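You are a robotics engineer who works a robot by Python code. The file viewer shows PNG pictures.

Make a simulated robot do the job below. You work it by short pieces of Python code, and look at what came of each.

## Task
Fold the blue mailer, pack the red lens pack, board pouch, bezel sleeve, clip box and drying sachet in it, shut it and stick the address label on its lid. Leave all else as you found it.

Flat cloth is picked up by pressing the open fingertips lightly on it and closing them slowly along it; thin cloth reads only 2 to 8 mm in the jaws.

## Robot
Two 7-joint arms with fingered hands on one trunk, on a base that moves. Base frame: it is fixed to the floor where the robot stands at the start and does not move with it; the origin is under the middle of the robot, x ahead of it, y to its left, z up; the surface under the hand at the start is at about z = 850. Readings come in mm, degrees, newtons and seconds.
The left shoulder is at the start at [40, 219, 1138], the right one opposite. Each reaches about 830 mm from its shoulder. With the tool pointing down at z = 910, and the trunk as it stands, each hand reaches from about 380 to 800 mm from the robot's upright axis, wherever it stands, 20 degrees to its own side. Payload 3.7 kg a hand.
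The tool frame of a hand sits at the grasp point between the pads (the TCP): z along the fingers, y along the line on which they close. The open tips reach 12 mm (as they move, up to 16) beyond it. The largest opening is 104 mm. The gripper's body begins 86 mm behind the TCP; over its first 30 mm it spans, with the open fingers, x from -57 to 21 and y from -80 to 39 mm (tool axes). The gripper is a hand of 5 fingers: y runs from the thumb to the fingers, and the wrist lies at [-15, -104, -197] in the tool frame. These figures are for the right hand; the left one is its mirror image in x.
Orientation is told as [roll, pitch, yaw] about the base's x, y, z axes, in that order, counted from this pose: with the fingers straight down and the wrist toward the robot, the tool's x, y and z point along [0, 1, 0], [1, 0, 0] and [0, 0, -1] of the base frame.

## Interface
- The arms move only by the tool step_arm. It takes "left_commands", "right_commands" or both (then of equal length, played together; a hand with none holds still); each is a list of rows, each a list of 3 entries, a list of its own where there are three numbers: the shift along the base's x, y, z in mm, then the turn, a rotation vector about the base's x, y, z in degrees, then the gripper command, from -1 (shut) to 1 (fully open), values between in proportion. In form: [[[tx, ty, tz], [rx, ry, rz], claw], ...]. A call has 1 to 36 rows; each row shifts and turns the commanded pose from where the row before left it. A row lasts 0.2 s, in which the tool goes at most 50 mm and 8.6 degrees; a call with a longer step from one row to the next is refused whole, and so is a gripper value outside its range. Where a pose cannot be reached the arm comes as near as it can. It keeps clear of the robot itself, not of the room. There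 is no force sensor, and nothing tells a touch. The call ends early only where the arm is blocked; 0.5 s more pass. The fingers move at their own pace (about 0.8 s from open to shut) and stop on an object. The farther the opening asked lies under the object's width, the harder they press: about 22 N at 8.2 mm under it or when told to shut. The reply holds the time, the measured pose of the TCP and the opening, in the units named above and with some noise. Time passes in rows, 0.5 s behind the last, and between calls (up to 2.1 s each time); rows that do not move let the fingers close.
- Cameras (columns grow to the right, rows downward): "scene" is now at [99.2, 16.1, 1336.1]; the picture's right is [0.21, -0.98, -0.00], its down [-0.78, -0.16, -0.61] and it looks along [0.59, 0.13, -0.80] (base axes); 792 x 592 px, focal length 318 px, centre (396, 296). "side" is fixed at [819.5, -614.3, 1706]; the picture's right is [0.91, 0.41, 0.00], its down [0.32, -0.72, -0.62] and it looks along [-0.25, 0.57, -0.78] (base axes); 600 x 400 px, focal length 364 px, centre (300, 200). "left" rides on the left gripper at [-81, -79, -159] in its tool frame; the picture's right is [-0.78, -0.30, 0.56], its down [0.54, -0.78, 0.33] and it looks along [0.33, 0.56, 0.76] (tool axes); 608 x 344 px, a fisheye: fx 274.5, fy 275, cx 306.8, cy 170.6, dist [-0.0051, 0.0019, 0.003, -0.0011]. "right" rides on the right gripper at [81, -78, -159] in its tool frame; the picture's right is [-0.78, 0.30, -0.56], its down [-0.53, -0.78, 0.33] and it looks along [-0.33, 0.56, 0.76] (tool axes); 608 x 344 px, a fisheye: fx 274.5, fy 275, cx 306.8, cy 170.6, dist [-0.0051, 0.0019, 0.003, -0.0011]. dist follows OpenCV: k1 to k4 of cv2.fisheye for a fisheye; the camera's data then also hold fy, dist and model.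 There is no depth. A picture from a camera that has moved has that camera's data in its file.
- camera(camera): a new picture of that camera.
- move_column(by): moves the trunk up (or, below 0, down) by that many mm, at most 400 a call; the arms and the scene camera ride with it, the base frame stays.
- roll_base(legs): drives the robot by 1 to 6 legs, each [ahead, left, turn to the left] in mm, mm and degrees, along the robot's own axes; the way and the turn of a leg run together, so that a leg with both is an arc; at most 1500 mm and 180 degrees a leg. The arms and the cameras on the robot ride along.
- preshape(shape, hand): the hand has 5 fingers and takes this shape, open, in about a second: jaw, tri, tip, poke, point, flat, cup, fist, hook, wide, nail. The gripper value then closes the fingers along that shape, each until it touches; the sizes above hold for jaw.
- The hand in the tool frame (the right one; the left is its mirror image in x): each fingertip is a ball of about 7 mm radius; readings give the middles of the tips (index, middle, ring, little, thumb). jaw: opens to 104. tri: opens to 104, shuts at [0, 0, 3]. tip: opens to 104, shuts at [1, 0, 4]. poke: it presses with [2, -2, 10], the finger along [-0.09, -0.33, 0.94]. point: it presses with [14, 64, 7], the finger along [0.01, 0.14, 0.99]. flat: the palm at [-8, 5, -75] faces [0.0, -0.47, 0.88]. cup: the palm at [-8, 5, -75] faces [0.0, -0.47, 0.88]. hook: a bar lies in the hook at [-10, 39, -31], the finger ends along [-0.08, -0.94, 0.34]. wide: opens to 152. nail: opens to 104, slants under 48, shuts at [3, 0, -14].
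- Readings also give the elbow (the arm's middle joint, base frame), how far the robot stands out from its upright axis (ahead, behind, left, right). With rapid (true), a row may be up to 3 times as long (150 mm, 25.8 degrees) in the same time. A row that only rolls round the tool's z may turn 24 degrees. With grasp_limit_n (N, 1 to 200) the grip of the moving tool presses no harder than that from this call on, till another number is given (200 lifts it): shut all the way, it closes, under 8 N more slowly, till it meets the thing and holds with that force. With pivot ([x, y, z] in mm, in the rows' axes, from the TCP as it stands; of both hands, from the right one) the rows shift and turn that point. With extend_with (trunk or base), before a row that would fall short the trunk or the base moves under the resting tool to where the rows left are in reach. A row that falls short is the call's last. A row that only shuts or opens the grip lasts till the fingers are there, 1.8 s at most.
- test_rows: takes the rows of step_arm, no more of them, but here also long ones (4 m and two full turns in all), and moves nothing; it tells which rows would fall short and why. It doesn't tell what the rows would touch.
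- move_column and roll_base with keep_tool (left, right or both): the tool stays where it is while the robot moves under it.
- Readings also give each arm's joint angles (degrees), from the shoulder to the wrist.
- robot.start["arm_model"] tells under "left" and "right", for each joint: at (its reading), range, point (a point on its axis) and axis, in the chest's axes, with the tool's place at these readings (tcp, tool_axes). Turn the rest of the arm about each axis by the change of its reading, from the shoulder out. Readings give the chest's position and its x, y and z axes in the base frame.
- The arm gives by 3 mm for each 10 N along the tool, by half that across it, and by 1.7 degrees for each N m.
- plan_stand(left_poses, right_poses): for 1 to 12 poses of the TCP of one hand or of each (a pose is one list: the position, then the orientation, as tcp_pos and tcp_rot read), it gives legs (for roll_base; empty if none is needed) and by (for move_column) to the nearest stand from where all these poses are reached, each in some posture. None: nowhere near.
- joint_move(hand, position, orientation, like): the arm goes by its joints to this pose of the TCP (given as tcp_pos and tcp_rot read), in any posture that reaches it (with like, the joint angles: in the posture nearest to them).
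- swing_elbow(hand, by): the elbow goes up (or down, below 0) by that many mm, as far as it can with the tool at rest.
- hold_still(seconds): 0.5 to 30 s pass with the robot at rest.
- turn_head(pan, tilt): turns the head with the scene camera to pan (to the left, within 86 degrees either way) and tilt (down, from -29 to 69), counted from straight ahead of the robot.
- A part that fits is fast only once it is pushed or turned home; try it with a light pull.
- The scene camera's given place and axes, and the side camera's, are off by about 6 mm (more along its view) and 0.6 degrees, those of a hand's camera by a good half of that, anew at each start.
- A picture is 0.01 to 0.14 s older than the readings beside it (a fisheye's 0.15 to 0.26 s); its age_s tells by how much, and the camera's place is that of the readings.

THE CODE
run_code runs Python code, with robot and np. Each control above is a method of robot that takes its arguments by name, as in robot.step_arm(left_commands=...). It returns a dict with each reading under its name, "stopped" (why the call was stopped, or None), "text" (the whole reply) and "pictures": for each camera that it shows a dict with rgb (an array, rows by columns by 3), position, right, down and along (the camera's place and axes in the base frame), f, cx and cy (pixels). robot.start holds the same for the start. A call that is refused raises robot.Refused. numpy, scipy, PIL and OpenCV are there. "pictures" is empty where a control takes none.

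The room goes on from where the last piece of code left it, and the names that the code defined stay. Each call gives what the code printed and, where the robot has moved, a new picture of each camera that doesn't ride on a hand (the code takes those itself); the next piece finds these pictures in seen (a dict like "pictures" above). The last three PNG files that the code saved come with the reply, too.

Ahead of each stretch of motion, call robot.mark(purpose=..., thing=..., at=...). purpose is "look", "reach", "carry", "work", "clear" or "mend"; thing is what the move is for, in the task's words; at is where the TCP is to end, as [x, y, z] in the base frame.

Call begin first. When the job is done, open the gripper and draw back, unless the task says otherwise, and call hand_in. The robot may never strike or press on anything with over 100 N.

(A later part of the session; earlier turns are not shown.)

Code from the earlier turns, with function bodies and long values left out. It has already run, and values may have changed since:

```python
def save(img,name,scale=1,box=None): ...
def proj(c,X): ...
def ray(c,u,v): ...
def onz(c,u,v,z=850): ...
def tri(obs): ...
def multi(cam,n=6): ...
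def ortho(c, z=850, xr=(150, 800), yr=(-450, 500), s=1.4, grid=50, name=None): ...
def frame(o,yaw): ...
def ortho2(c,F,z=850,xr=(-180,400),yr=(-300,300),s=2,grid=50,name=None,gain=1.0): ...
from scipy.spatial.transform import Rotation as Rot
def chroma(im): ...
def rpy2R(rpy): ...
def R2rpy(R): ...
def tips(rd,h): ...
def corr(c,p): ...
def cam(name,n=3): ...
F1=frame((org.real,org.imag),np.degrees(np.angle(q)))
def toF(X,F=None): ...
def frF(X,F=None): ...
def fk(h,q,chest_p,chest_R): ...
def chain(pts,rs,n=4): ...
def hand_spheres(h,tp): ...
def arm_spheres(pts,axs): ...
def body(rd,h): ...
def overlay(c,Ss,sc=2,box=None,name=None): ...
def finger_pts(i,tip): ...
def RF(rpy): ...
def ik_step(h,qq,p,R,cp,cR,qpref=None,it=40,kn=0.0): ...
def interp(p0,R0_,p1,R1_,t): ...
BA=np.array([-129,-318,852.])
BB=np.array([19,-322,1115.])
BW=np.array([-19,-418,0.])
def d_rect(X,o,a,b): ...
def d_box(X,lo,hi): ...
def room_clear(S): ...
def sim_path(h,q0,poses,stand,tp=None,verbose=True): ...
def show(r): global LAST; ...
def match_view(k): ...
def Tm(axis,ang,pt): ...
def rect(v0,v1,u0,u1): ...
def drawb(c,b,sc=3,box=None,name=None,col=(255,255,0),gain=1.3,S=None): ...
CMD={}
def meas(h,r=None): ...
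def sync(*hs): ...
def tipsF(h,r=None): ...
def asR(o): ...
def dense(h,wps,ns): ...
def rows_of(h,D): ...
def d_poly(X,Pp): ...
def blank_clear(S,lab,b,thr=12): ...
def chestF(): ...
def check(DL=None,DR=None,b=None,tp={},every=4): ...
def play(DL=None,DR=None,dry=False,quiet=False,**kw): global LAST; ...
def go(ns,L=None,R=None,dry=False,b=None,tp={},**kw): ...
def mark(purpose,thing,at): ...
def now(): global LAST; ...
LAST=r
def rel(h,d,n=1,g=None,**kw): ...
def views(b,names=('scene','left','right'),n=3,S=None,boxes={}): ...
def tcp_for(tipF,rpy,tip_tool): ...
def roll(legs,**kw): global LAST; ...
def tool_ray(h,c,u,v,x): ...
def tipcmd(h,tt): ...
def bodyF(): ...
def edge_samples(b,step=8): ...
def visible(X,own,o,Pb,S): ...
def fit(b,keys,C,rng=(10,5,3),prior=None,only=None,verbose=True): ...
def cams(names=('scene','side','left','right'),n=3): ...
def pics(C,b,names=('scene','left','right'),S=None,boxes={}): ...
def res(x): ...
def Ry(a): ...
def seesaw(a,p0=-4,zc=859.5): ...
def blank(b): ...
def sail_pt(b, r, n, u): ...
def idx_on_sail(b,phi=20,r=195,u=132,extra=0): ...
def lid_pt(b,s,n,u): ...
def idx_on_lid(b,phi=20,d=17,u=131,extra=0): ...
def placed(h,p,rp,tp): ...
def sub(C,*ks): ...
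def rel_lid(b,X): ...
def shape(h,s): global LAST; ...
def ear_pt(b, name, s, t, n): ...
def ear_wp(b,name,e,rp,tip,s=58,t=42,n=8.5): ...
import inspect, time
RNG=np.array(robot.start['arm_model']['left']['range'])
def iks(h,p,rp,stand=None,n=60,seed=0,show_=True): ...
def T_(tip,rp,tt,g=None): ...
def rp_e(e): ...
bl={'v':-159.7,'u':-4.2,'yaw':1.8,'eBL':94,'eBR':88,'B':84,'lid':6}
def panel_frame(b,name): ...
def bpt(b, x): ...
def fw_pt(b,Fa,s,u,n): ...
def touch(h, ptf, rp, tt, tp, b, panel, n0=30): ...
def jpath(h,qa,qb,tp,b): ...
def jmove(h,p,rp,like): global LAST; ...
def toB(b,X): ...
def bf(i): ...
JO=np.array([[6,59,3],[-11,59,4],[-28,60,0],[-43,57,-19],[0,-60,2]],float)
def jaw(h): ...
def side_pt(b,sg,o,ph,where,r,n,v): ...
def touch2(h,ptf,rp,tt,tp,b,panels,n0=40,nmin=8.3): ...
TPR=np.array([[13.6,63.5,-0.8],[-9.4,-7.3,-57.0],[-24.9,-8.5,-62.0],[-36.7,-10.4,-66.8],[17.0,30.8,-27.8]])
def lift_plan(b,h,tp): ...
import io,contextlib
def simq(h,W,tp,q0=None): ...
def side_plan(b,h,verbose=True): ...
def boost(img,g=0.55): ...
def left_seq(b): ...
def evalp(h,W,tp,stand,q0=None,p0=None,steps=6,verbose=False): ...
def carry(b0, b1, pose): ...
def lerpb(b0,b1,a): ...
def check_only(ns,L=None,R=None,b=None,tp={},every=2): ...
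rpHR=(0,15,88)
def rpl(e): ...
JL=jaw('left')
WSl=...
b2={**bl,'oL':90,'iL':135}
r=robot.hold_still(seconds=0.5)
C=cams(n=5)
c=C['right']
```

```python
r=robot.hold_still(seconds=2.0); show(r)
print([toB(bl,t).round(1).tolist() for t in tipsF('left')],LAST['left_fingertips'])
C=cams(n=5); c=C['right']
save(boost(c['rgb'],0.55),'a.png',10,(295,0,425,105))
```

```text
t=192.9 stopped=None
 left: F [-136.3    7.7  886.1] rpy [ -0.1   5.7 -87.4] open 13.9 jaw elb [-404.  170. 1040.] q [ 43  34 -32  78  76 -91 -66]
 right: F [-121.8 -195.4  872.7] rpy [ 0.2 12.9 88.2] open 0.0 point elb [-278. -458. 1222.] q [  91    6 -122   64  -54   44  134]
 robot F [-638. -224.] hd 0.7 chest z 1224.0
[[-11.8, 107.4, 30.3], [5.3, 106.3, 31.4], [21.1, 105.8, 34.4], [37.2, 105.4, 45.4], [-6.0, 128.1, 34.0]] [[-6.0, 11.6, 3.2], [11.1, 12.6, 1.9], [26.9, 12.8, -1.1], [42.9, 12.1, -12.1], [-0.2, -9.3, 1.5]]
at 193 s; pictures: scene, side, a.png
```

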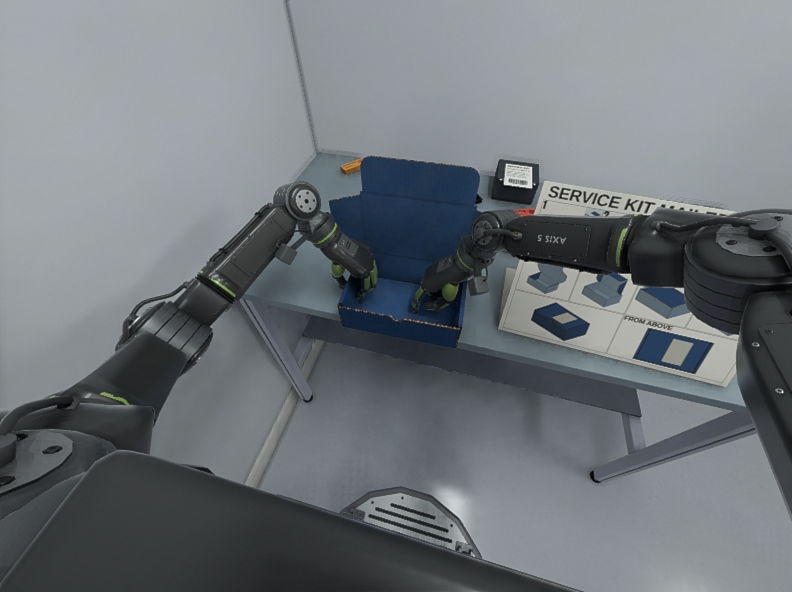

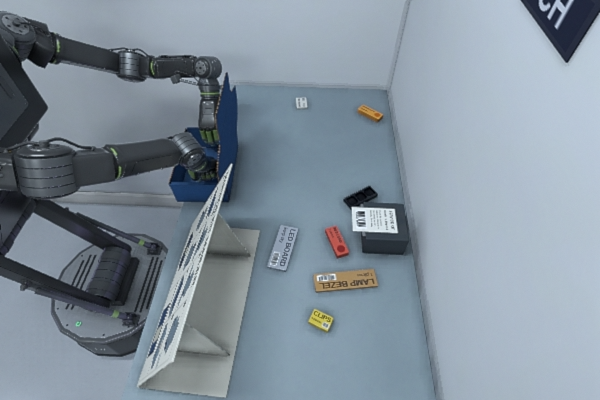

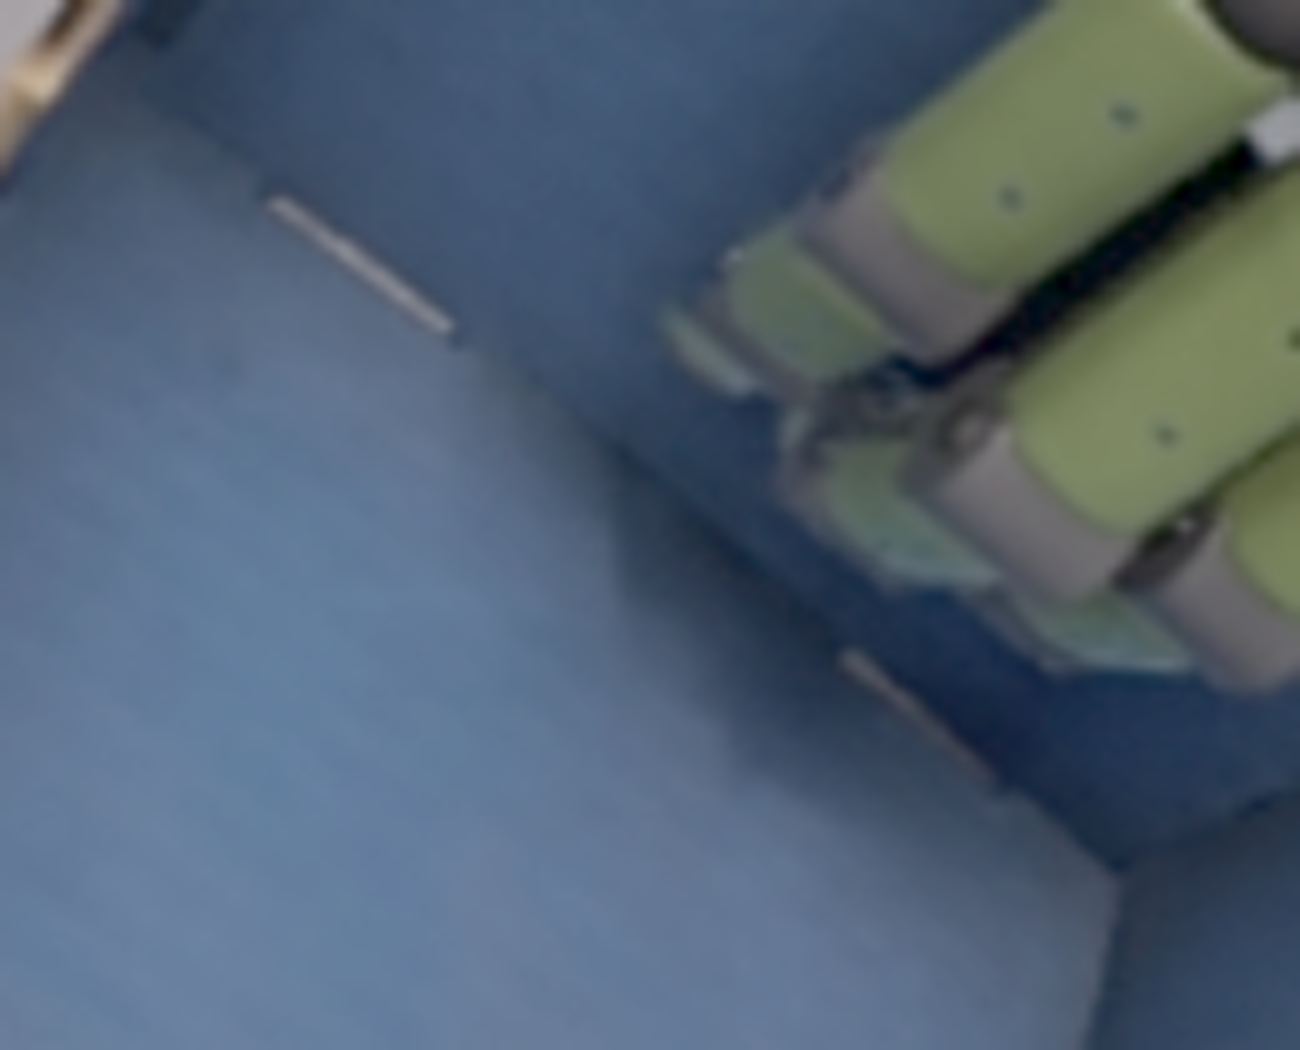

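```python
r=robot.hold_still(seconds=1.5); show(r)
print([toB(bl,t).round(1).tolist() for t in tipsF('left')],LAST['left_fingertips'])
C=cams(n=5); c=C['right']
save(boost(c['rgb'],0.55),'a.png',10,(295,0,425,105))
```

```text
t=194.4 stopped=None
 left: F [-136.3    8.2  885.8] rpy [ -0.1   5.9 -87.6] open 12.8 jaw elb [-404.  170. 1040.] q [ 43  35 -32  78  76 -91 -66]
 right: F [-121.7 -195.5  872.5] rpy [ 0.2 13.  88.1] open 96.0 point elb [-278. -458. 1222.] q [  91    6 -122   64  -54   44  134]
 robot F [-638. -224.] hd 0.7 chest z 1224.0
[[-12.2, 110.0, 30.3], [4.6, 106.5, 30.9], [22.1, 107.9, 33.0], [37.1, 105.8, 45.0], [-5.9, 128.6, 33.8]] [[-6.4, 9.6, 3.0], [10.4, 12.9, 2.1], [27.9, 11.3, 0.1], [42.9, 12.1, -12.1], [-0.2, -9.3, 1.5]]
at 194 s; pictures: scene, side, a.png
```

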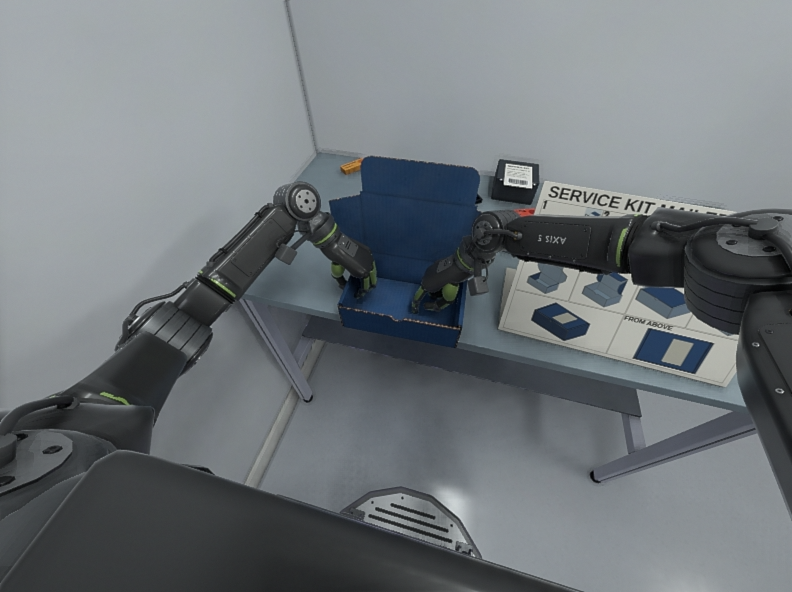

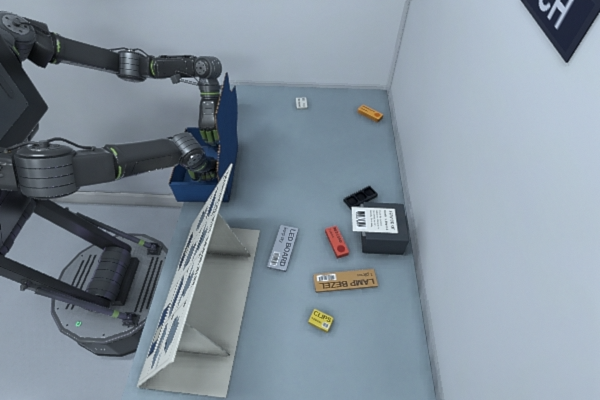

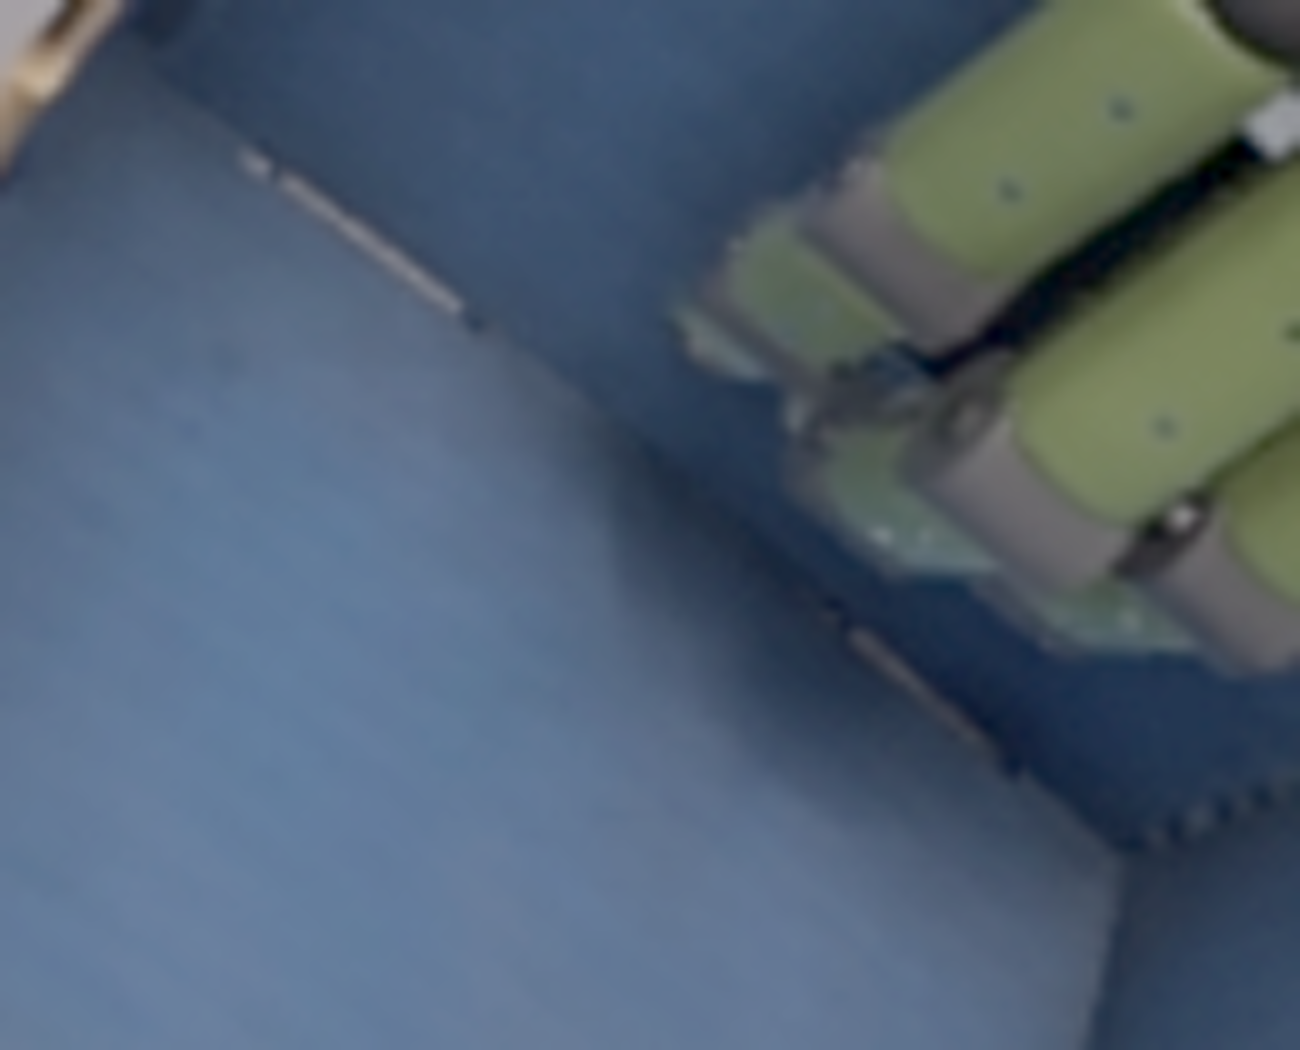

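```python
bl.update({'oL':90,'iL':180,'eFL':90,'eBL':90})
C=cams(n=10)
ortho2(C['side'],F1,856,(20,480),(-640,-220),2.6,20,'a.png',1.1)
save(C['side']['rgb'],'b.png',6,(190,170,420,350))
ortho2(C['side'],F1,860,(80,220),(180,330),6,10,'c.png',1.0)
```

```text
at 194 s; pictures: a.png, b.png, c.png
```

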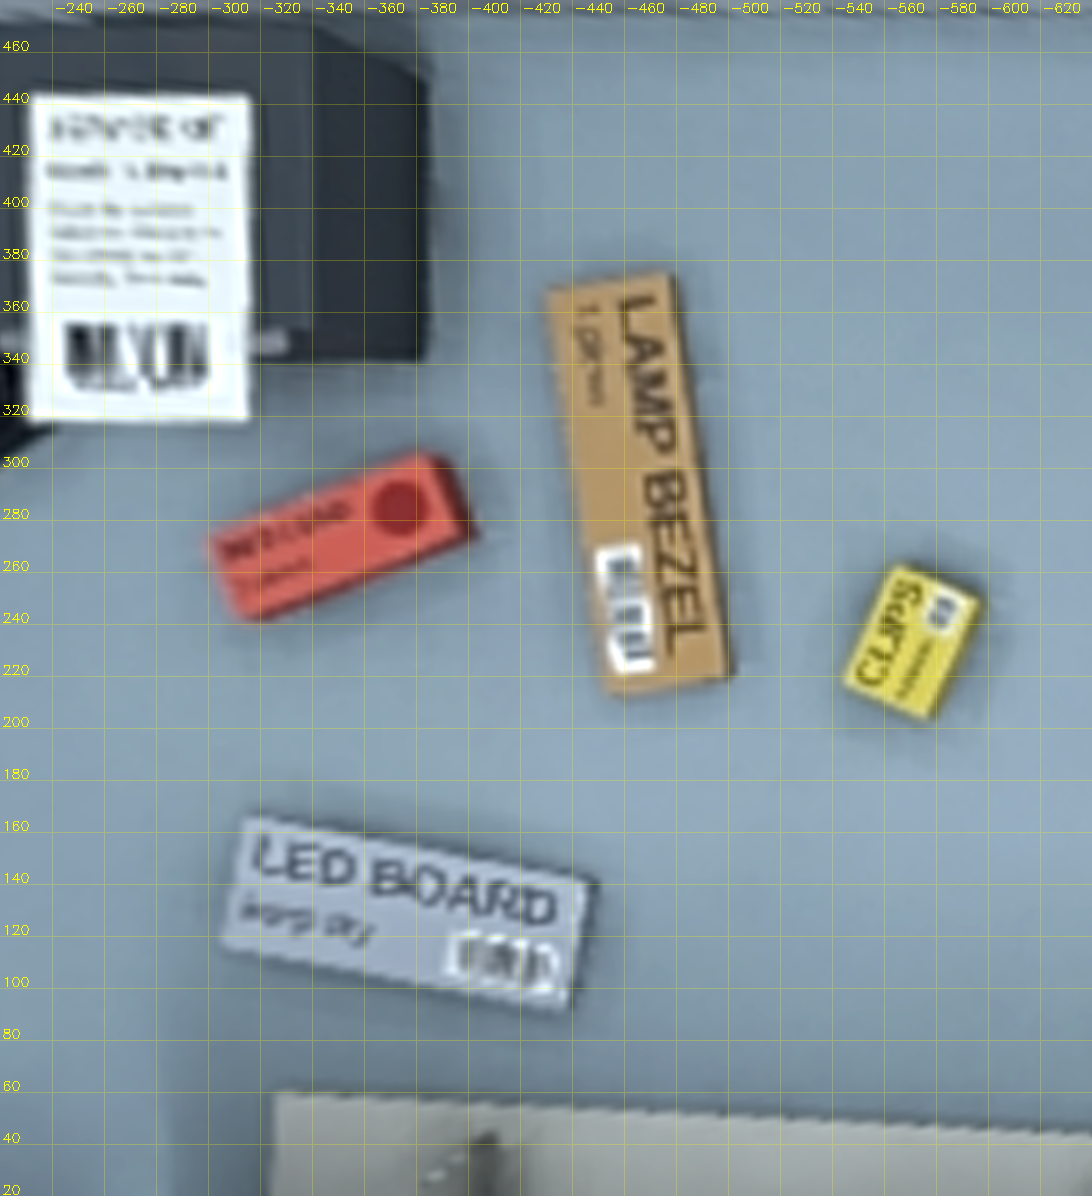

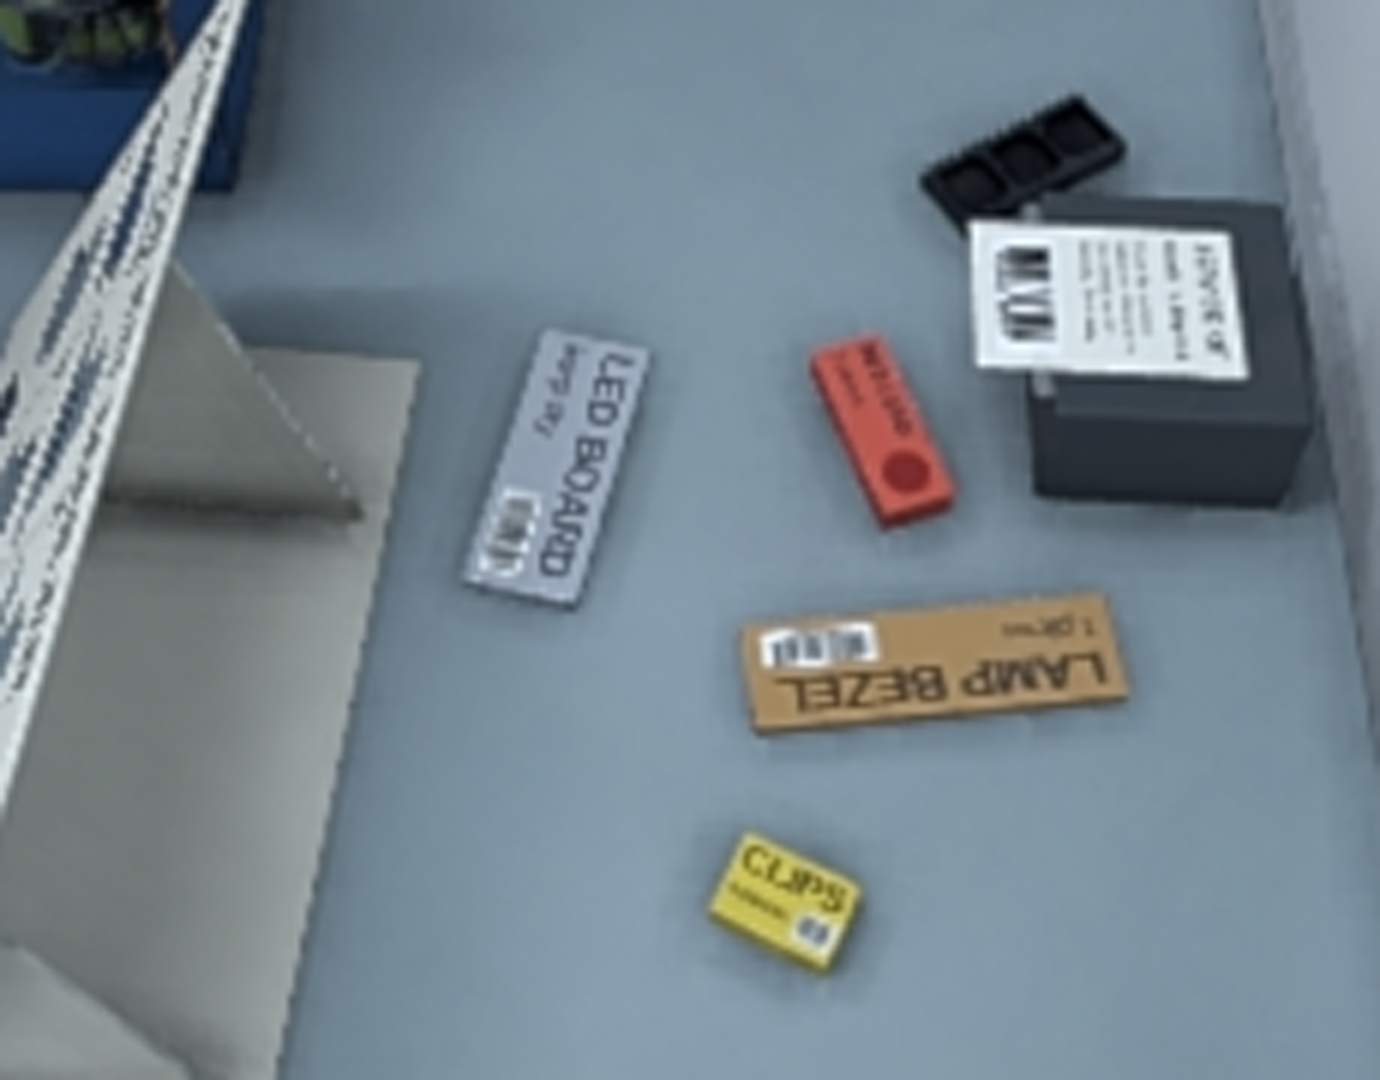

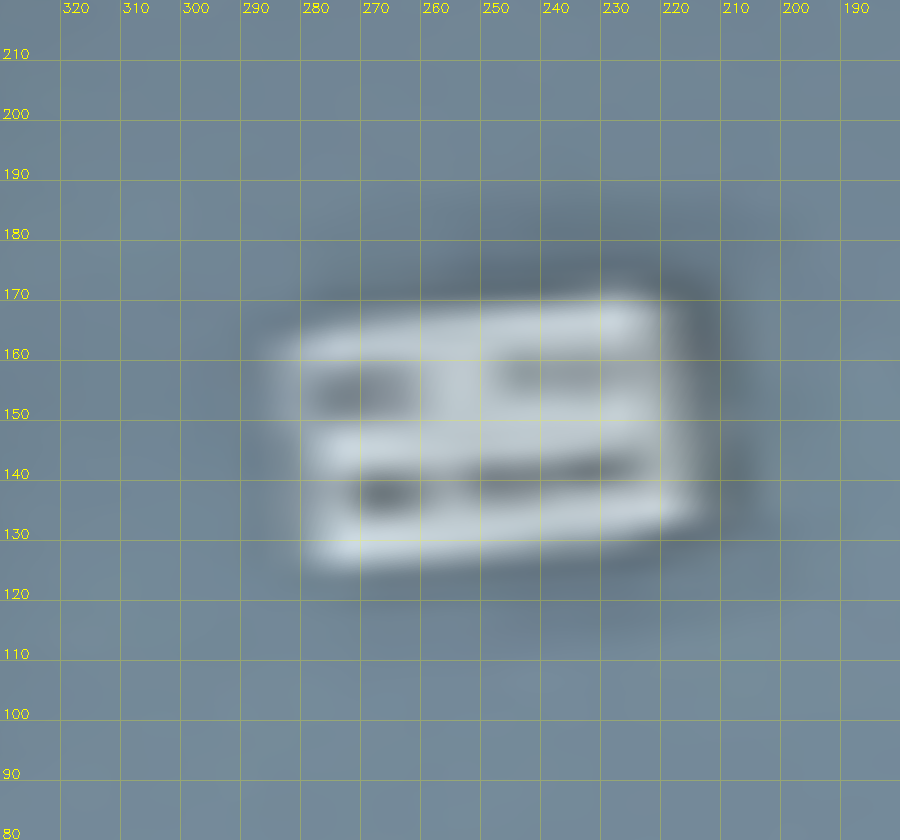

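```python
print(BA,BB,BW,robot.start['stands out'])
IT={'lens':dict(v=272,u=-354,yaw=20,L=92,W=37,H=20),'pouch':dict(v=129,u=-377,yaw=-10,L=137,W=51,H=9),'bezel':dict(v=294,u=-467,yaw=98.5,L=158,W=50,H=8),'clips':dict(v=233,u=-571,yaw=65.5,L=50,W=37,H=20),'sachet':dict(v=148,u=249,yaw=6,L=65,W=40,H=9)}
def best(h,p,rp,stand,tp=JO,n=14,seed=1,allsol=False):
    cp=np.array([stand[0],stand[1],stand[3]],float); cR=Rot.from_euler('z',stand[2],degrees=True).as_matrix()
    S0,_=placed(h,np.array(p,float),rp,tp if h=='right' else tp*np.array([-1,1,1])); rs=np.random.RandomState(seed); out=[]
    for i in range(n):
        q0=np.array([rs.uniform(50,130),rs.uniform(0,50),rs.uniform(-145,-30),rs.uniform(40,100),rs.uniform(-120,120),rs.uniform(-90,90),rs.uniform(-120,120)])
        q,ep,er=ik_step(h,q0,np.array(p,float),asR(rp),cp,cR,it=50)
        if ep<1 and er<0.5:
            _,_,pts,axs=fk(h,q,cp,cR); mg=np.minimum(q-RNG[:,0],RNG[:,1]-q).min(); c=room_clear(np.vstack([S0,arm_spheres(pts,axs)])); c.pop('table')
            out.append((round(min(c.values())),round(mg),q.round().astype(int).tolist(),pts[3].round().tolist()))
    out.sort(key=lambda o:-min(o[0],4*o[1]+15))
    return out if allsol else (out[0] if out else None)
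t0=time.time()
for stand in ((-340,-160,0,1228),(-340,-240,0,1228),(-340,-320,0,1228),(-340,-240,15,1228)):
    print(stand)
    for k,rp,off in (('lens',(0,0,20),0),('pouch',(0,0,-10),0),('pouch',(-30,0,-10),45),('bezel',(0,0,98.5),0),('clips',(0,0,65.5),0),('clips',(0,0,-24.5),0)):
        it=IT[k]; a=np.radians(it['yaw']); p=(it['v']-off*np.sin(a),it['u']+off*np.cos(a),861)
        print('  ',k,rp,best('right',p,rp,stand))
print(time.time()-t0)
```

```text
[-129. -318.  852.] [  19. -322. 1115.] [ -19. -418.    0.] [565.0, 359.0, 484.0, 516.0]
(-340, -160, 0, 1228)
   lens (0, 0, 20) (-3, 0, [99, 24, -147, 74, -101, 10, -129], [-10.0, -500.0, 1261.0])
   pouch (0, 0, -10) (-34, 30, [36, 48, -57, 114, 22, -78, 68], [-160.0, -603.0, 1054.0])
   pouch (-30, 0, -10) (37, 0, [11, -23, -7, 99, -55, -78, 0], [-229.0, -253.0, 946.0])
   bezel (0, 0, 98.5) None
   clips (0, 0, 65.5) (-18, 1, [79, 34, -146, 18, 9, 71, 74], [-40.0, -546.0, 1163.0])
   clips (0, 0, -24.5) (1, 0, [102, 46, -147, 80, -125, 30, -87], [-74.0, -598.0, 1259.0])
(-340, -240, 0, 1228)
   lens (0, 0, 20) (-3, 5, [97, 16, -142, 73, -111, 17, -114], [5.0, -537.0, 1253.0])
   pouch (0, 0, -10) (-35, 0, [10, -5, -13, 111, 164, 87, -162], [-230.0, -427.0, 921.0])
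   pouch (-30, 0, -10) (3, 0, [14, -23, -20, 90, -57, -87, 13], [-214.0, -329.0, 953.0])
   bezel (0, 0, 98.5) None
   clips (0, 0, 65.5) (15, 0, [92, 36, -147, 47, 3, 51, 80], [-39.0, -637.0, 1220.0])
   clips (0, 0, -24.5) (13, 0, [102, 37, -147, 86, -129, 38, -74], [-46.0, -643.0, 1268.0])
(-340, -320, 0, 1228)
   lens (0, 0, 20) (-3, 16, [92, 10, -131, 68, 68, -27, 65], [13.0, -577.0, 1227.0])
   pouch (0, 0, -10) (-29, 6, [103, 6, -141, 105, -132, 58, -48], [10.0, -561.0, 1283.0])
   pouch (-30, 0, -10) (-11, 0, [101, -23, -147, 76, -95, 70, -78], [-17.0, -405.0, 1266.0])
   bezel (0, 0, 98.5) None
   clips (0, 0, 65.5) (18, 12, [91, 36, -135, 59, -15, 40, 95], [-37.0, -714.0, 1222.0])
   clips (0, 0, -24.5) (26, 0, [103, 26, -147, 88, -127, 43, -65], [-17.0, -671.0, 1276.0])
(-340, -240, 15, 1228)
   lens (0, 0, 20) (-3, 10, [98, 43, -137, 90, -134, 27, -101], [39.0, -578.0, 1249.0])
   pouch (0, 0, -10) (-25, 0, [104, 42, -147, 123, -149, 65, -47], [38.0, -576.0, 1270.0])
   pouch (-30, 0, -10) (14, 0, [8, -23, -5, 103, -62, -85, 8], [-219.0, -304.0, 944.0])
   bezel (0, 0, 98.5) (1, 1, [79, 31, -146, 17, 5, 80, 63], [53.0, -521.0, 1161.0])
   clips (0, 0, 65.5) (21, 9, [96, 66, -138, 66, -18, 43, 87], [-36.0, -679.0, 1228.0])
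   clips (0, 0, -24.5) (11, 0, [107, 65, -147, 99, -140, 46, -75], [-38.0, -680.0, 1254.0])
8.970605611801147
at 194 s; pictures: none, as the robot has not moved
```

```python
def rolled(yaw,roll,pitch=0): return (roll,pitch,yaw)
print(RF((-30,0,-10))@np.array([15,-104,-197]),RF((-20,0,-81.5))@np.array([15,-104,-197]),RF((20,0,-81.5))@np.array([15,-104,-197]))
for stand in ((-340,-340,0,1228),(-340,-420,0,1228),(-340,-340,-15,1228),(-340,-400,-15,1228),(-340,-360,-28,1228)):
    print(stand)
    for k,rp,off in (('lens',(-12,0,20),0),('pouch',(-25,0,-10),35),('bezel',(0,0,-81.5),-15),('clips',(0,0,-24.5),0),('clips',(-15,0,-24.5),0),('clips',(15,0,-114.5),0),('sachet',(0,0,6),0)):
        it=IT[k]; a=np.radians(it['yaw']); p=(it['v']-off*np.sin(a)*(1 if k!='bezel' else -1),it['u']+off*np.cos(a)*(1 if k!='bezel' else -1),861)
        print('  ',k,rp,np.round(p[:2]),best('left',p,rp,stand))
```

```text
[-83.05990482 127.85600213 163.10700455] [ 65.2062643  114.90017879 179.98914414] [-68.06949455  94.98198318 190.24974844]
(-340, -340, 0, 1228)
   lens (-12, 0, 20) [ 272. -354.] (8, 0, [97, -8, -147, 65, -108, 37, -57], [9.0, -178.0, 1250.0])
   pouch (-25, 0, -10) [ 135. -343.] (29, 42, [63, 33, -93, 102, 32, -44, 88], [-55.0, 36.0, 1104.0])
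   bezel (0, 0, -81.5) [ 279. -469.] None
   clips (0, 0, -24.5) [ 233. -571.] None
   clips (-15, 0, -24.5) [ 233. -571.] None
   clips (15, 0, -114.5) [ 233. -571.] None
   sachet (0, 0, 6) [148. 249.] (55, 10, [95, 71, -137, 65, 129, -18, -23], [-186.0, 175.0, 1225.0])
(-340, -420, 0, 1228)
   lens (-12, 0, 20) [ 272. -354.] (8, 43, [70, 20, -92, 75, 36, -62, 95], [-16.0, -110.0, 1125.0])
   pouch (-25, 0, -10) [ 135. -343.] (29, 39, [63, 46, -93, 105, 37, -36, 79], [-92.0, 13.0, 1122.0])
   bezel (0, 0, -81.5) [ 279. -469.] None
   clips (0, 0, -24.5) [ 233. -571.] (11, 0, [93, -22, -147, 49, -85, 25, -117], [-12.0, -331.0, 1226.0])
   clips (-15, 0, -24.5) [ 233. -571.] (13, 0, [92, -16, -147, 51, -61, 12, -135], [-1.0, -300.0, 1222.0])
   clips (15, 0, -114.5) [ 233. -571.] None
   sachet (0, 0, 6) [148. 249.] (63, 14, [73, 65, -112, 34, 150, -35, -52], [-162.0, 80.0, 1178.0])
(-340, -340, -15, 1228)
   lens (-12, 0, 20) [ 272. -354.] (8, 44, [69, 29, -92, 83, 33, -71, 107], [47.0, -75.0, 1125.0])
   pouch (-25, 0, -10) [ 135. -343.] (29, 30, [59, 52, -91, 114, 22, -47, 100], [-11.0, 45.0, 1119.0])
   bezel (0, 0, -81.5) [ 279. -469.] (56, 30, [71, 7, -81, 32, 104, -52, -55], [49.0, -195.0, 1127.0])
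   clips (0, 0, -24.5) [ 233. -571.] (22, 7, [91, -13, -140, 51, -98, 33, -105], [28.0, -298.0, 1219.0])
   clips (-15, 0, -24.5) [ 233. -571.] (32, 11, [90, -4, -136, 56, 79, -21, 80], [47.0, -257.0, 1214.0])
   clips (15, 0, -114.5) [ 233. -571.] (-24, 2, [76, -16, -145, 8, 1, 56, 77], [8.0, -306.0, 1139.0])
   sachet (0, 0, 6) [148. 249.] (65, 48, [-4, 99, -50, 73, -10, 12, 122], [-151.0, 163.0, 1260.0])
(-340, -400, -15, 1228)
   lens (-12, 0, 20) [ 272. -354.] (8, 47, [68, 39, -91, 90, 33, -68, 106], [33.0, -83.0, 1132.0])
   pouch (-25, 0, -10) [ 135. -343.] (29, 28, [57, 62, -91, 116, 23, -39, 96], [-43.0, 29.0, 1139.0])
   bezel (0, 0, -81.5) [ 279. -469.] (56, 43, [70, 20, -82, 46, 105, -51, -53], [54.0, -188.0, 1126.0])
   clips (0, 0, -24.5) [ 233. -571.] (36, 21, [89, 3, -126, 67, 60, -41, 81], [60.0, -280.0, 1213.0])
   clips (-15, 0, -24.5) [ 233. -571.] (47, 13, [92, 6, -134, 69, 62, -21, 92], [65.0, -259.0, 1228.0])
   clips (15, 0, -114.5) [ 233. -571.] (40, 14, [86, 2, -133, 43, -11, 40, 77], [58.0, -281.0, 1195.0])
   sachet (0, 0, 6) [148. 249.] (65, 36, [65, 91, -111, 54, -21, 26, 124], [-156.0, 106.0, 1217.0])
(-340, -360, -28, 1228)
   lens (-12, 0, 20) [ 272. -354.] (8, 42, [66, 51, -90, 99, 31, -73, 114], [79.0, -68.0, 1140.0])
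   pouch (-25, 0, -10) [ 135. -343.] (29, 20, [52, 72, -91, 124, 12, -44, 113], [16.0, 35.0, 1158.0])
   bezel (0, 0, -81.5) [ 279. -469.] (56, 60, [70, 37, -86, 63, 103, -44, -40], [98.0, -146.0, 1138.0])
   clips (0, 0, -24.5) [ 233. -571.] (62, 21, [91, 15, -126, 75, 55, -46, 91], [101.0, -273.0, 1221.0])
   clips (-15, 0, -24.5) [ 233. -571.] (72, 16, [92, 20, -131, 78, 49, -29, 104], [109.0, -242.0, 1226.0])
   clips (15, 0, -114.5) [ 233. -571.] (75, 21, [87, 19, -126, 58, -27, 31, 90], [107.0, -248.0, 1204.0])
   sachet (0, 0, 6) [148. 249.] (65, 43, [23, 104, -102, 67, 51, 25, 74], [-80.0, 104.0, 1279.0])
at 194 s; pictures: none, as the robot has not moved
```

```python
bl.update({'v':-125.2,'u':-110.6,'yaw':2.6})
bn={**bl,'v':-123,'u':8,'yaw':0.0}
pL=CMD['left']; pLn=carry(bl,bn,pL); r0=CMD['right'][0]
for park,prp in (((-560,-610,860),(15,-10,30)),((-545,-600,800),(10,-15,20)),((-540,-560,760),(10,-30,15))):
    PR=[(r0+np.array([0,1,22]),rpHR),(r0+np.array([-8,-4,112]),(0,10,85)),((-290,-340,985),(5,-5,62)),((-450,-520,930),(10,-10,40)),(park,prp)]
    print(evalp('right',PR,TPR,(-638,-224,0.7,1225),verbose=True))
print(evalp('left',[pLn],JL(-1),(-638,-224,0.7,1225),verbose=True))
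```

```text
[-122. -197.  887.] [ 0. 15. 88.] [  93    5 -122   63  -54   46  136] elb [-280. -450. 1231.]
    [-130. -202.  977.] [ 0. 10. 85.] [ 103   13 -119   75  -52   46  141] elb [-290. -491. 1288.]
    [-290. -340.  985.] [ 5. -5. 62.] [ 126   52 -147  132   83  -14   15] elb [-421. -683. 1334.]
    [-450. -520.  930.] [ 10. -10.  40.] [ 116  145 -130  140   98  -62  -45] elb [-816. -638. 1103.]
    [-560. -610.  860.] [ 15. -10.  30.] [  92  147 -133  116  130  -52  -88] elb [-853. -631. 1204.]
({'cl': {'board': 58, 'table': 6}, 'mg': 0, 'err': 19, 'j6': 8}, array([  91.61045716,  147.        , -132.88150823,  116.20616272,  129.52549932,  -51.95767843,  -88.36064307]))
    [-122. -197.  887.] [ 0. 15. 88.] [  93    5 -122   63  -54   46  136] elb [-280. -450. 1231.]
    [-130. -202.  977.] [ 0. 10. 85.] [ 103   13 -119   75  -52   46  141] elb [-290. -491. 1288.]
    [-290. -340.  985.] [ 5. -5. 62.] [ 126   52 -147  132   83  -14   15] elb [-421. -683. 1334.]
    [-450. -520.  930.] [ 10. -10.  40.] [ 116  145 -130  140   98  -62  -45] elb [-816. -638. 1103.]
    [-545. -600.  800.] [ 10. -15.  20.] [  97  147 -147  112  142  -36 -106] elb [-851. -628. 1175.]
({'cl': {'board': 58, 'table': 6}, 'mg': 0, 'err': 19, 'j6': 8}, array([  97.34066139,  147.        , -147.        ,  111.62520058,  141.60516373,  -35.78655964, -106.31470844]))
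    [-122. -197.  887.] [ 0. 15. 88.] [  93    5 -122   63  -54   46  136] elb [-280. -450. 1231.]
    [-130. -202.  977.] [ 0. 10. 85.] [ 103   13 -119   75  -52   46  141] elb [-290. -491. 1288.]
    [-290. -340.  985.] [ 5. -5. 62.] [ 126   52 -147  132   83  -14   15] elb [-421. -683. 1334.]
    [-450. -520.  930.] [ 10. -10.  40.] [ 116  145 -130  140   98  -62  -45] elb [-816. -638. 1103.]
    [-540. -560.  760.] [ 10. -30.  15.] [ 107  147 -147  104  160  -43 -134] elb [-839. -627. 1133.]
({'cl': {'board': 58, 'table': 6}, 'mg': 0, 'err': 132, 'j6': 8}, array([ 106.95645569,  147.        , -147.        ,  104.11749975,  160.47578437,  -42.82482742, -134.15957165]))
    [-129.  123.  884.] [  0.   6. -90.] [ 48  40 -31  59  80 -95 -87] elb [-406.  193. 1072.]
({'cl': {'table': 22}, 'mg': 20, 'err': 0, 'j6': 91}, array([ 48.31149139,  39.63671286, -30.59488804,  59.48118163,  79.99206329, -95.33728348, -86.64405164]))
at 194 s; pictures: none, as the robot has not moved
```

```python
cp,cR=chestF()
def jeval(h,qa,qb,tp,b,cp,cR,other=None,verbose=False):
    pa=fk(h,qa,cp,cR)[0]; pb=fk(h,qb,cp,cR)[0]; cl={}; dev=0; zmin=1e9
    for t in np.linspace(0,1,15):
        q=np.array(qa)*(1-t)+np.array(qb)*t; p,R,pts,axs=fk(h,q,cp,cR); S,lab=hand_spheres(h,tp); S[:,:3]=S[:,:3]@R.T+p; A_=arm_spheres(pts,axs); S=np.vstack([S,A_]); lab=lab+['arm']*len(A_)
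        c=room_clear(S); c.update({k:v[0] for k,v in blank_clear(S,lab,b,150).items()})
        if other is not None: c['other']=(np.linalg.norm(S[:,None,:3]-other[None,:,:3],axis=2)-S[:,None,3]-other[None,:,3]).min()
        for k,v in c.items(): cl[k]=min(cl.get(k,1e9),round(v))
        d=pb-pa; s=np.clip((p-pa)@d/(d@d),0,1); dev=max(dev,np.linalg.norm(p-pa-s*d)); zmin=min(zmin,p[2])
        if verbose: print('  ',p.round(),R2rpy(R).round(),'elb',pts[3].round())
    return {k:v for k,v in cl.items() if v<90},round(dev),round(zmin)
for pa,ra in ((np.array([-175,-215,1000.]),(0,5,80)),):
    qa,ep,er=ik_step('right',[103,13,-119,75,-52,46,141],pa,RF(ra),cp,cR); print(qa.round(),ep)
    for qb in ([-35,25,-10,85,-20,-20,40],[-40,20,0,80,-30,-25,60],[-25,18,0,50,-30,-20,60],[-45,25,0,100,-40,-30,70],[-15,20,0,35,-30,-15,60]):
        p,R,pts,_=fk('right',qb,cp,cR); print(qb,(p-[-638,-224,0]).round(),R2rpy(R).round(),'elb',(pts[3]-[-638,-224,0]).round(),jeval('right',qa,qb,TPR,bn,cp,cR))
```

```text
[ 111.   21. -123.   95.  -55.   34.  154.] 0.003201433477285403
[-35, 25, -10, 85, -20, -20, 40] [ 178. -340.  557.] [-10.   5.   1.] elb [-107. -350.  977.] ({'board': 30, 'table': -23, 'base': 47, 'F': 23, 'lid': 80, 'eFR': 18, 'eBR': 20, 'wR': 79, 'oR': 5, 'sR': 3, 'iR': 3, 'B': 79}, 159, 557)
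[-40, 20, 0, 80, -30, -25, 60] [ 100. -412.  543.] [-14.   8. -24.] elb [-134. -328.  984.] ({'board': 5, 'table': -20, 'base': 75, 'F': 43, 'lid': 48, 'eFR': 29, 'eBR': 12, 'wR': 41, 'oR': 9, 'sR': 9, 'iR': 15, 'B': 45}, 188, 543)
[-25, 18, 0, 50, -30, -20, 60] [  56. -448.  466.] [-19.  16. -32.] elb [ -67. -317.  943.] ({'board': -17, 'table': -49, 'base': 89, 'F': 70, 'lid': 11, 'tuck': 40, 'eFR': 70, 'eBR': 35, 'wR': -9, 'oR': 35, 'sR': 37, 'iR': 39, 'B': 34}, 260, 466)
[-45, 25, 0, 100, -40, -30, 70] [ 193. -406.  640.] [-12.  -7. -19.] elb [-147. -353. 1008.] ({'board': 11, 'table': -16, 'F': 52, 'lid': 86, 'eFR': 53, 'eBR': 64, 'wR': 82, 'oR': 49, 'sR': 49, 'iR': 52}, 178, 640)
[-15, 20, 0, 35, -30, -15, 60] [  79. -485.  453.] [-20.  16. -34.] elb [ -15. -327.  932.] ({'board': -37, 'table': -49, 'F': 74, 'lid': 6, 'tuck': 15, 'eFR': 71, 'eBR': 79, 'wR': -10, 'oR': 67, 'sR': 67, 'iR': 71, 'B': 79}, 292, 453)
at 194 s; pictures: none, as the robot has not moved
```

```python
b0={'v':0,'u':0,'yaw':0,'B':0,'lid':0}
print((blank(b0)['wL']-[153.5,0,0]).round(1).tolist()); print((blank(b0)['tuck']-[153.5,0,0]).round(1).tolist()); print(blank(b0)['lid'].round(1).tolist())
def lid_fr(b):
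    a=np.radians(b['B']); h=np.array([76.5+77*np.cos(a),0,77*np.sin(a)]); l=np.radians(b['B']+b.get('lid',0))
    return h,np.array([np.cos(l),0,np.sin(l)]),np.array([-np.sin(l),0,np.cos(l)])   # hinge, along, inward normal
def wing_pt(b,sg,e,s,t,n):
    h,d,ni=lid_fr(b); e=np.radians(e); uu=np.array([0,sg,0.])
    w=uu*np.cos(e)+ni*np.sin(e); no=uu*np.sin(e)-ni*np.cos(e)
    return bpt(b,h+d*t+uu*109+w*s+no*n)
bb={**bl,'wL':60,'lid':15}; print(d_poly(np.array([wing_pt(bb,1,60,50,100,8.3)]),blank(bb)['wL']))
C=cams(n=4)
fit(bl,['v','u','yaw','lid'],sub(C,'scene','side'),only=['lid','tuck','wL','wR','F','base','oR'])
```

```text
[[2.5, 109.0, 851.5], [6.5, 124.0, 851.5], [15.5, 139.0, 851.5], [35.5, 159.0, 851.5], [63.5, 178.0, 851.5], [117.5, 178.0, 851.5], [140.5, 109.0, 851.5]]
[[147.5, -104.0, 851.5], [201.5, -104.0, 851.5], [214.5, -99.0, 851.5], [219.5, -86.0, 851.5], [219.5, 86.0, 851.5], [214.5, 99.0, 851.5], [201.5, 104.0, 851.5], [147.5, 104.0, 851.5]]
[[153.5, -109.0, 851.5], [301.0, -109.0, 851.5], [301.0, 109.0, 851.5], [153.5, 109.0, 851.5]]
[8.3]
fit {'v': (-125.0, 0.5), 'u': (-111.2, 0.4), 'yaw': (2.1, 0.2), 'lid': (5.3, 0.2)} n [78, 198] rms 0.61
at 194 s; pictures: none, as the robot has not moved
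```

```python
import inspect
C=cams()
print(bl)
pics(C,bl,['scene','side'])
```

```text
{'v': -125.2, 'u': -110.6, 'yaw': 2.6, 'eBL': 90, 'eBR': 90, 'B': 84, 'lid': 4, 'F': 86.5, 'eFR': 90, 'oR': 90, 'iR': 180, 'eFL': 90, 'oL': 90, 'iL': 180}
at 194 s; pictures: a.png, b.png
```

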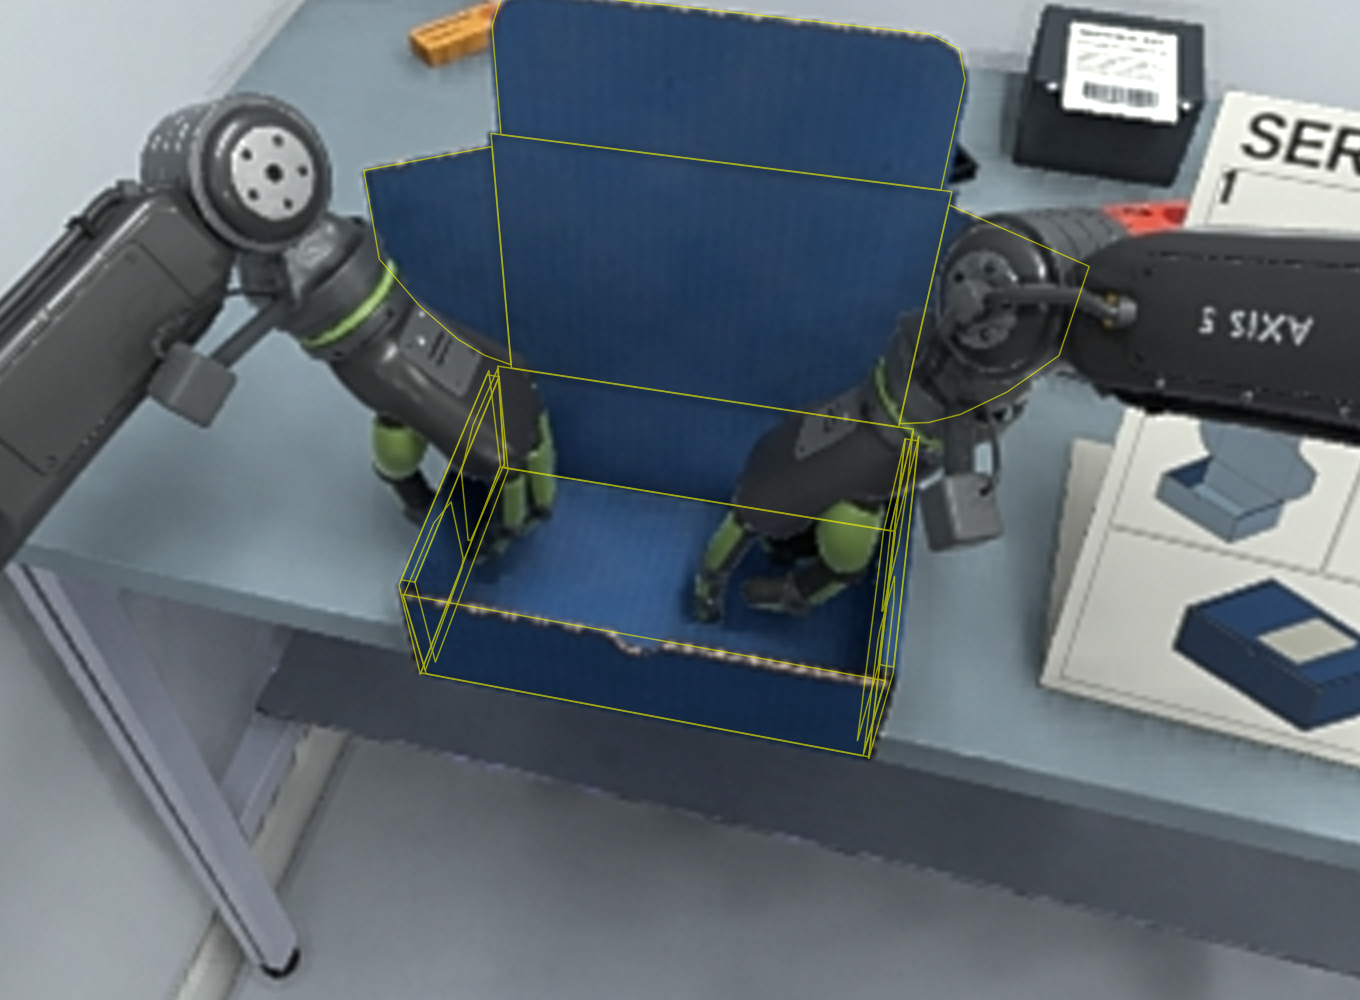

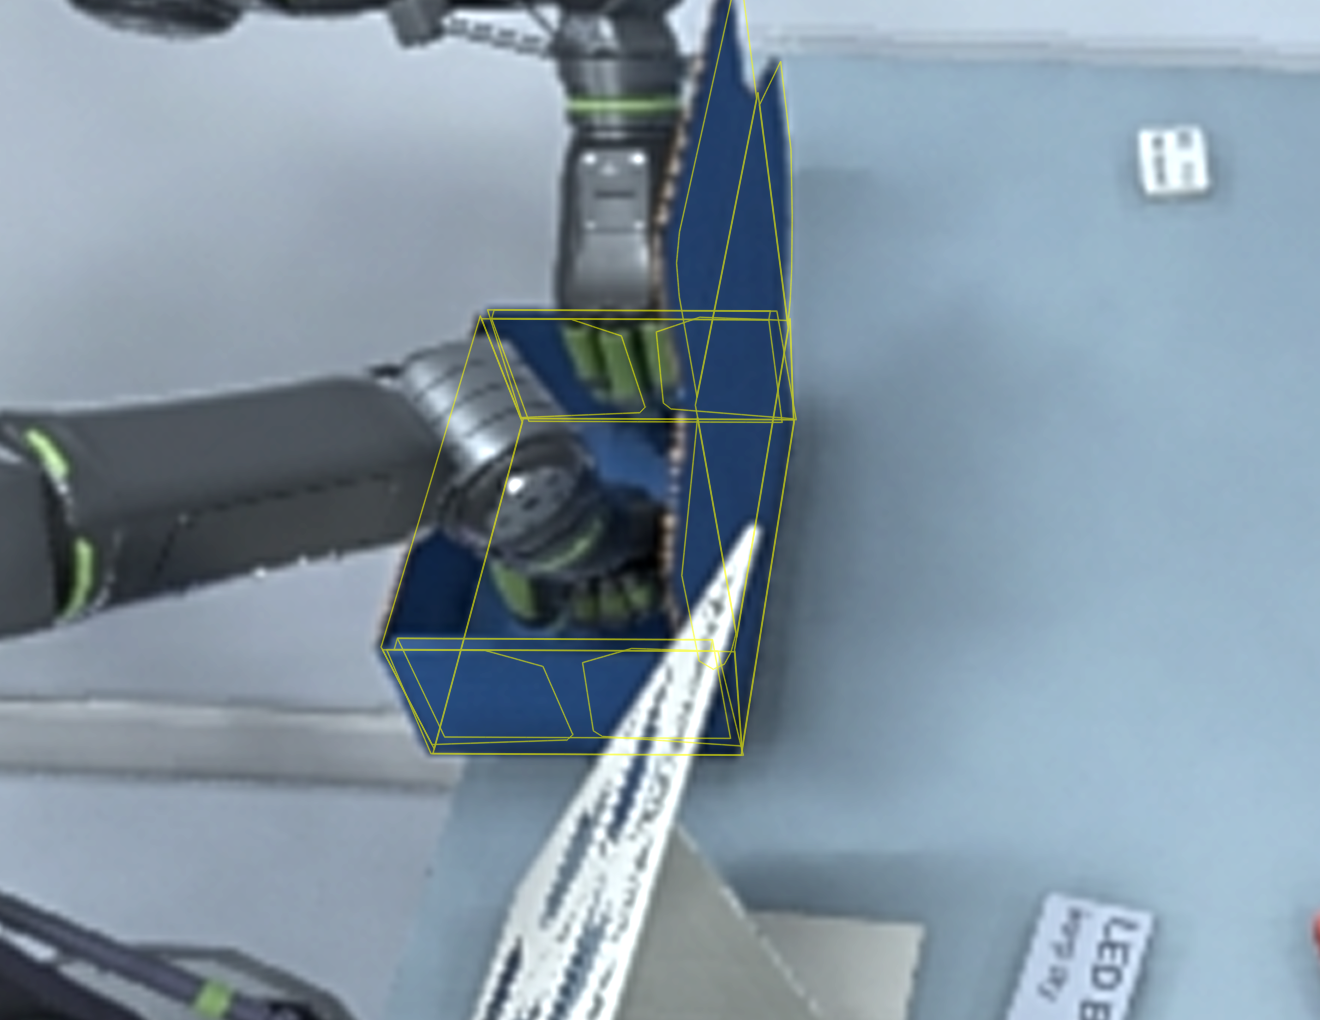

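```python
print(RNG)
save(C['scene']['rgb'],'a.png',2); save(C['side']['rgb'],'b.png',2)
```

```text
[[ -66.  170.]
 [ -23.  147.]
 [-147.  147.]
 [   2.  144.]
 [-164.  164.]
 [-115.  115.]
 [-172.  172.]]
at 194 s; pictures: a.png, b.png
```

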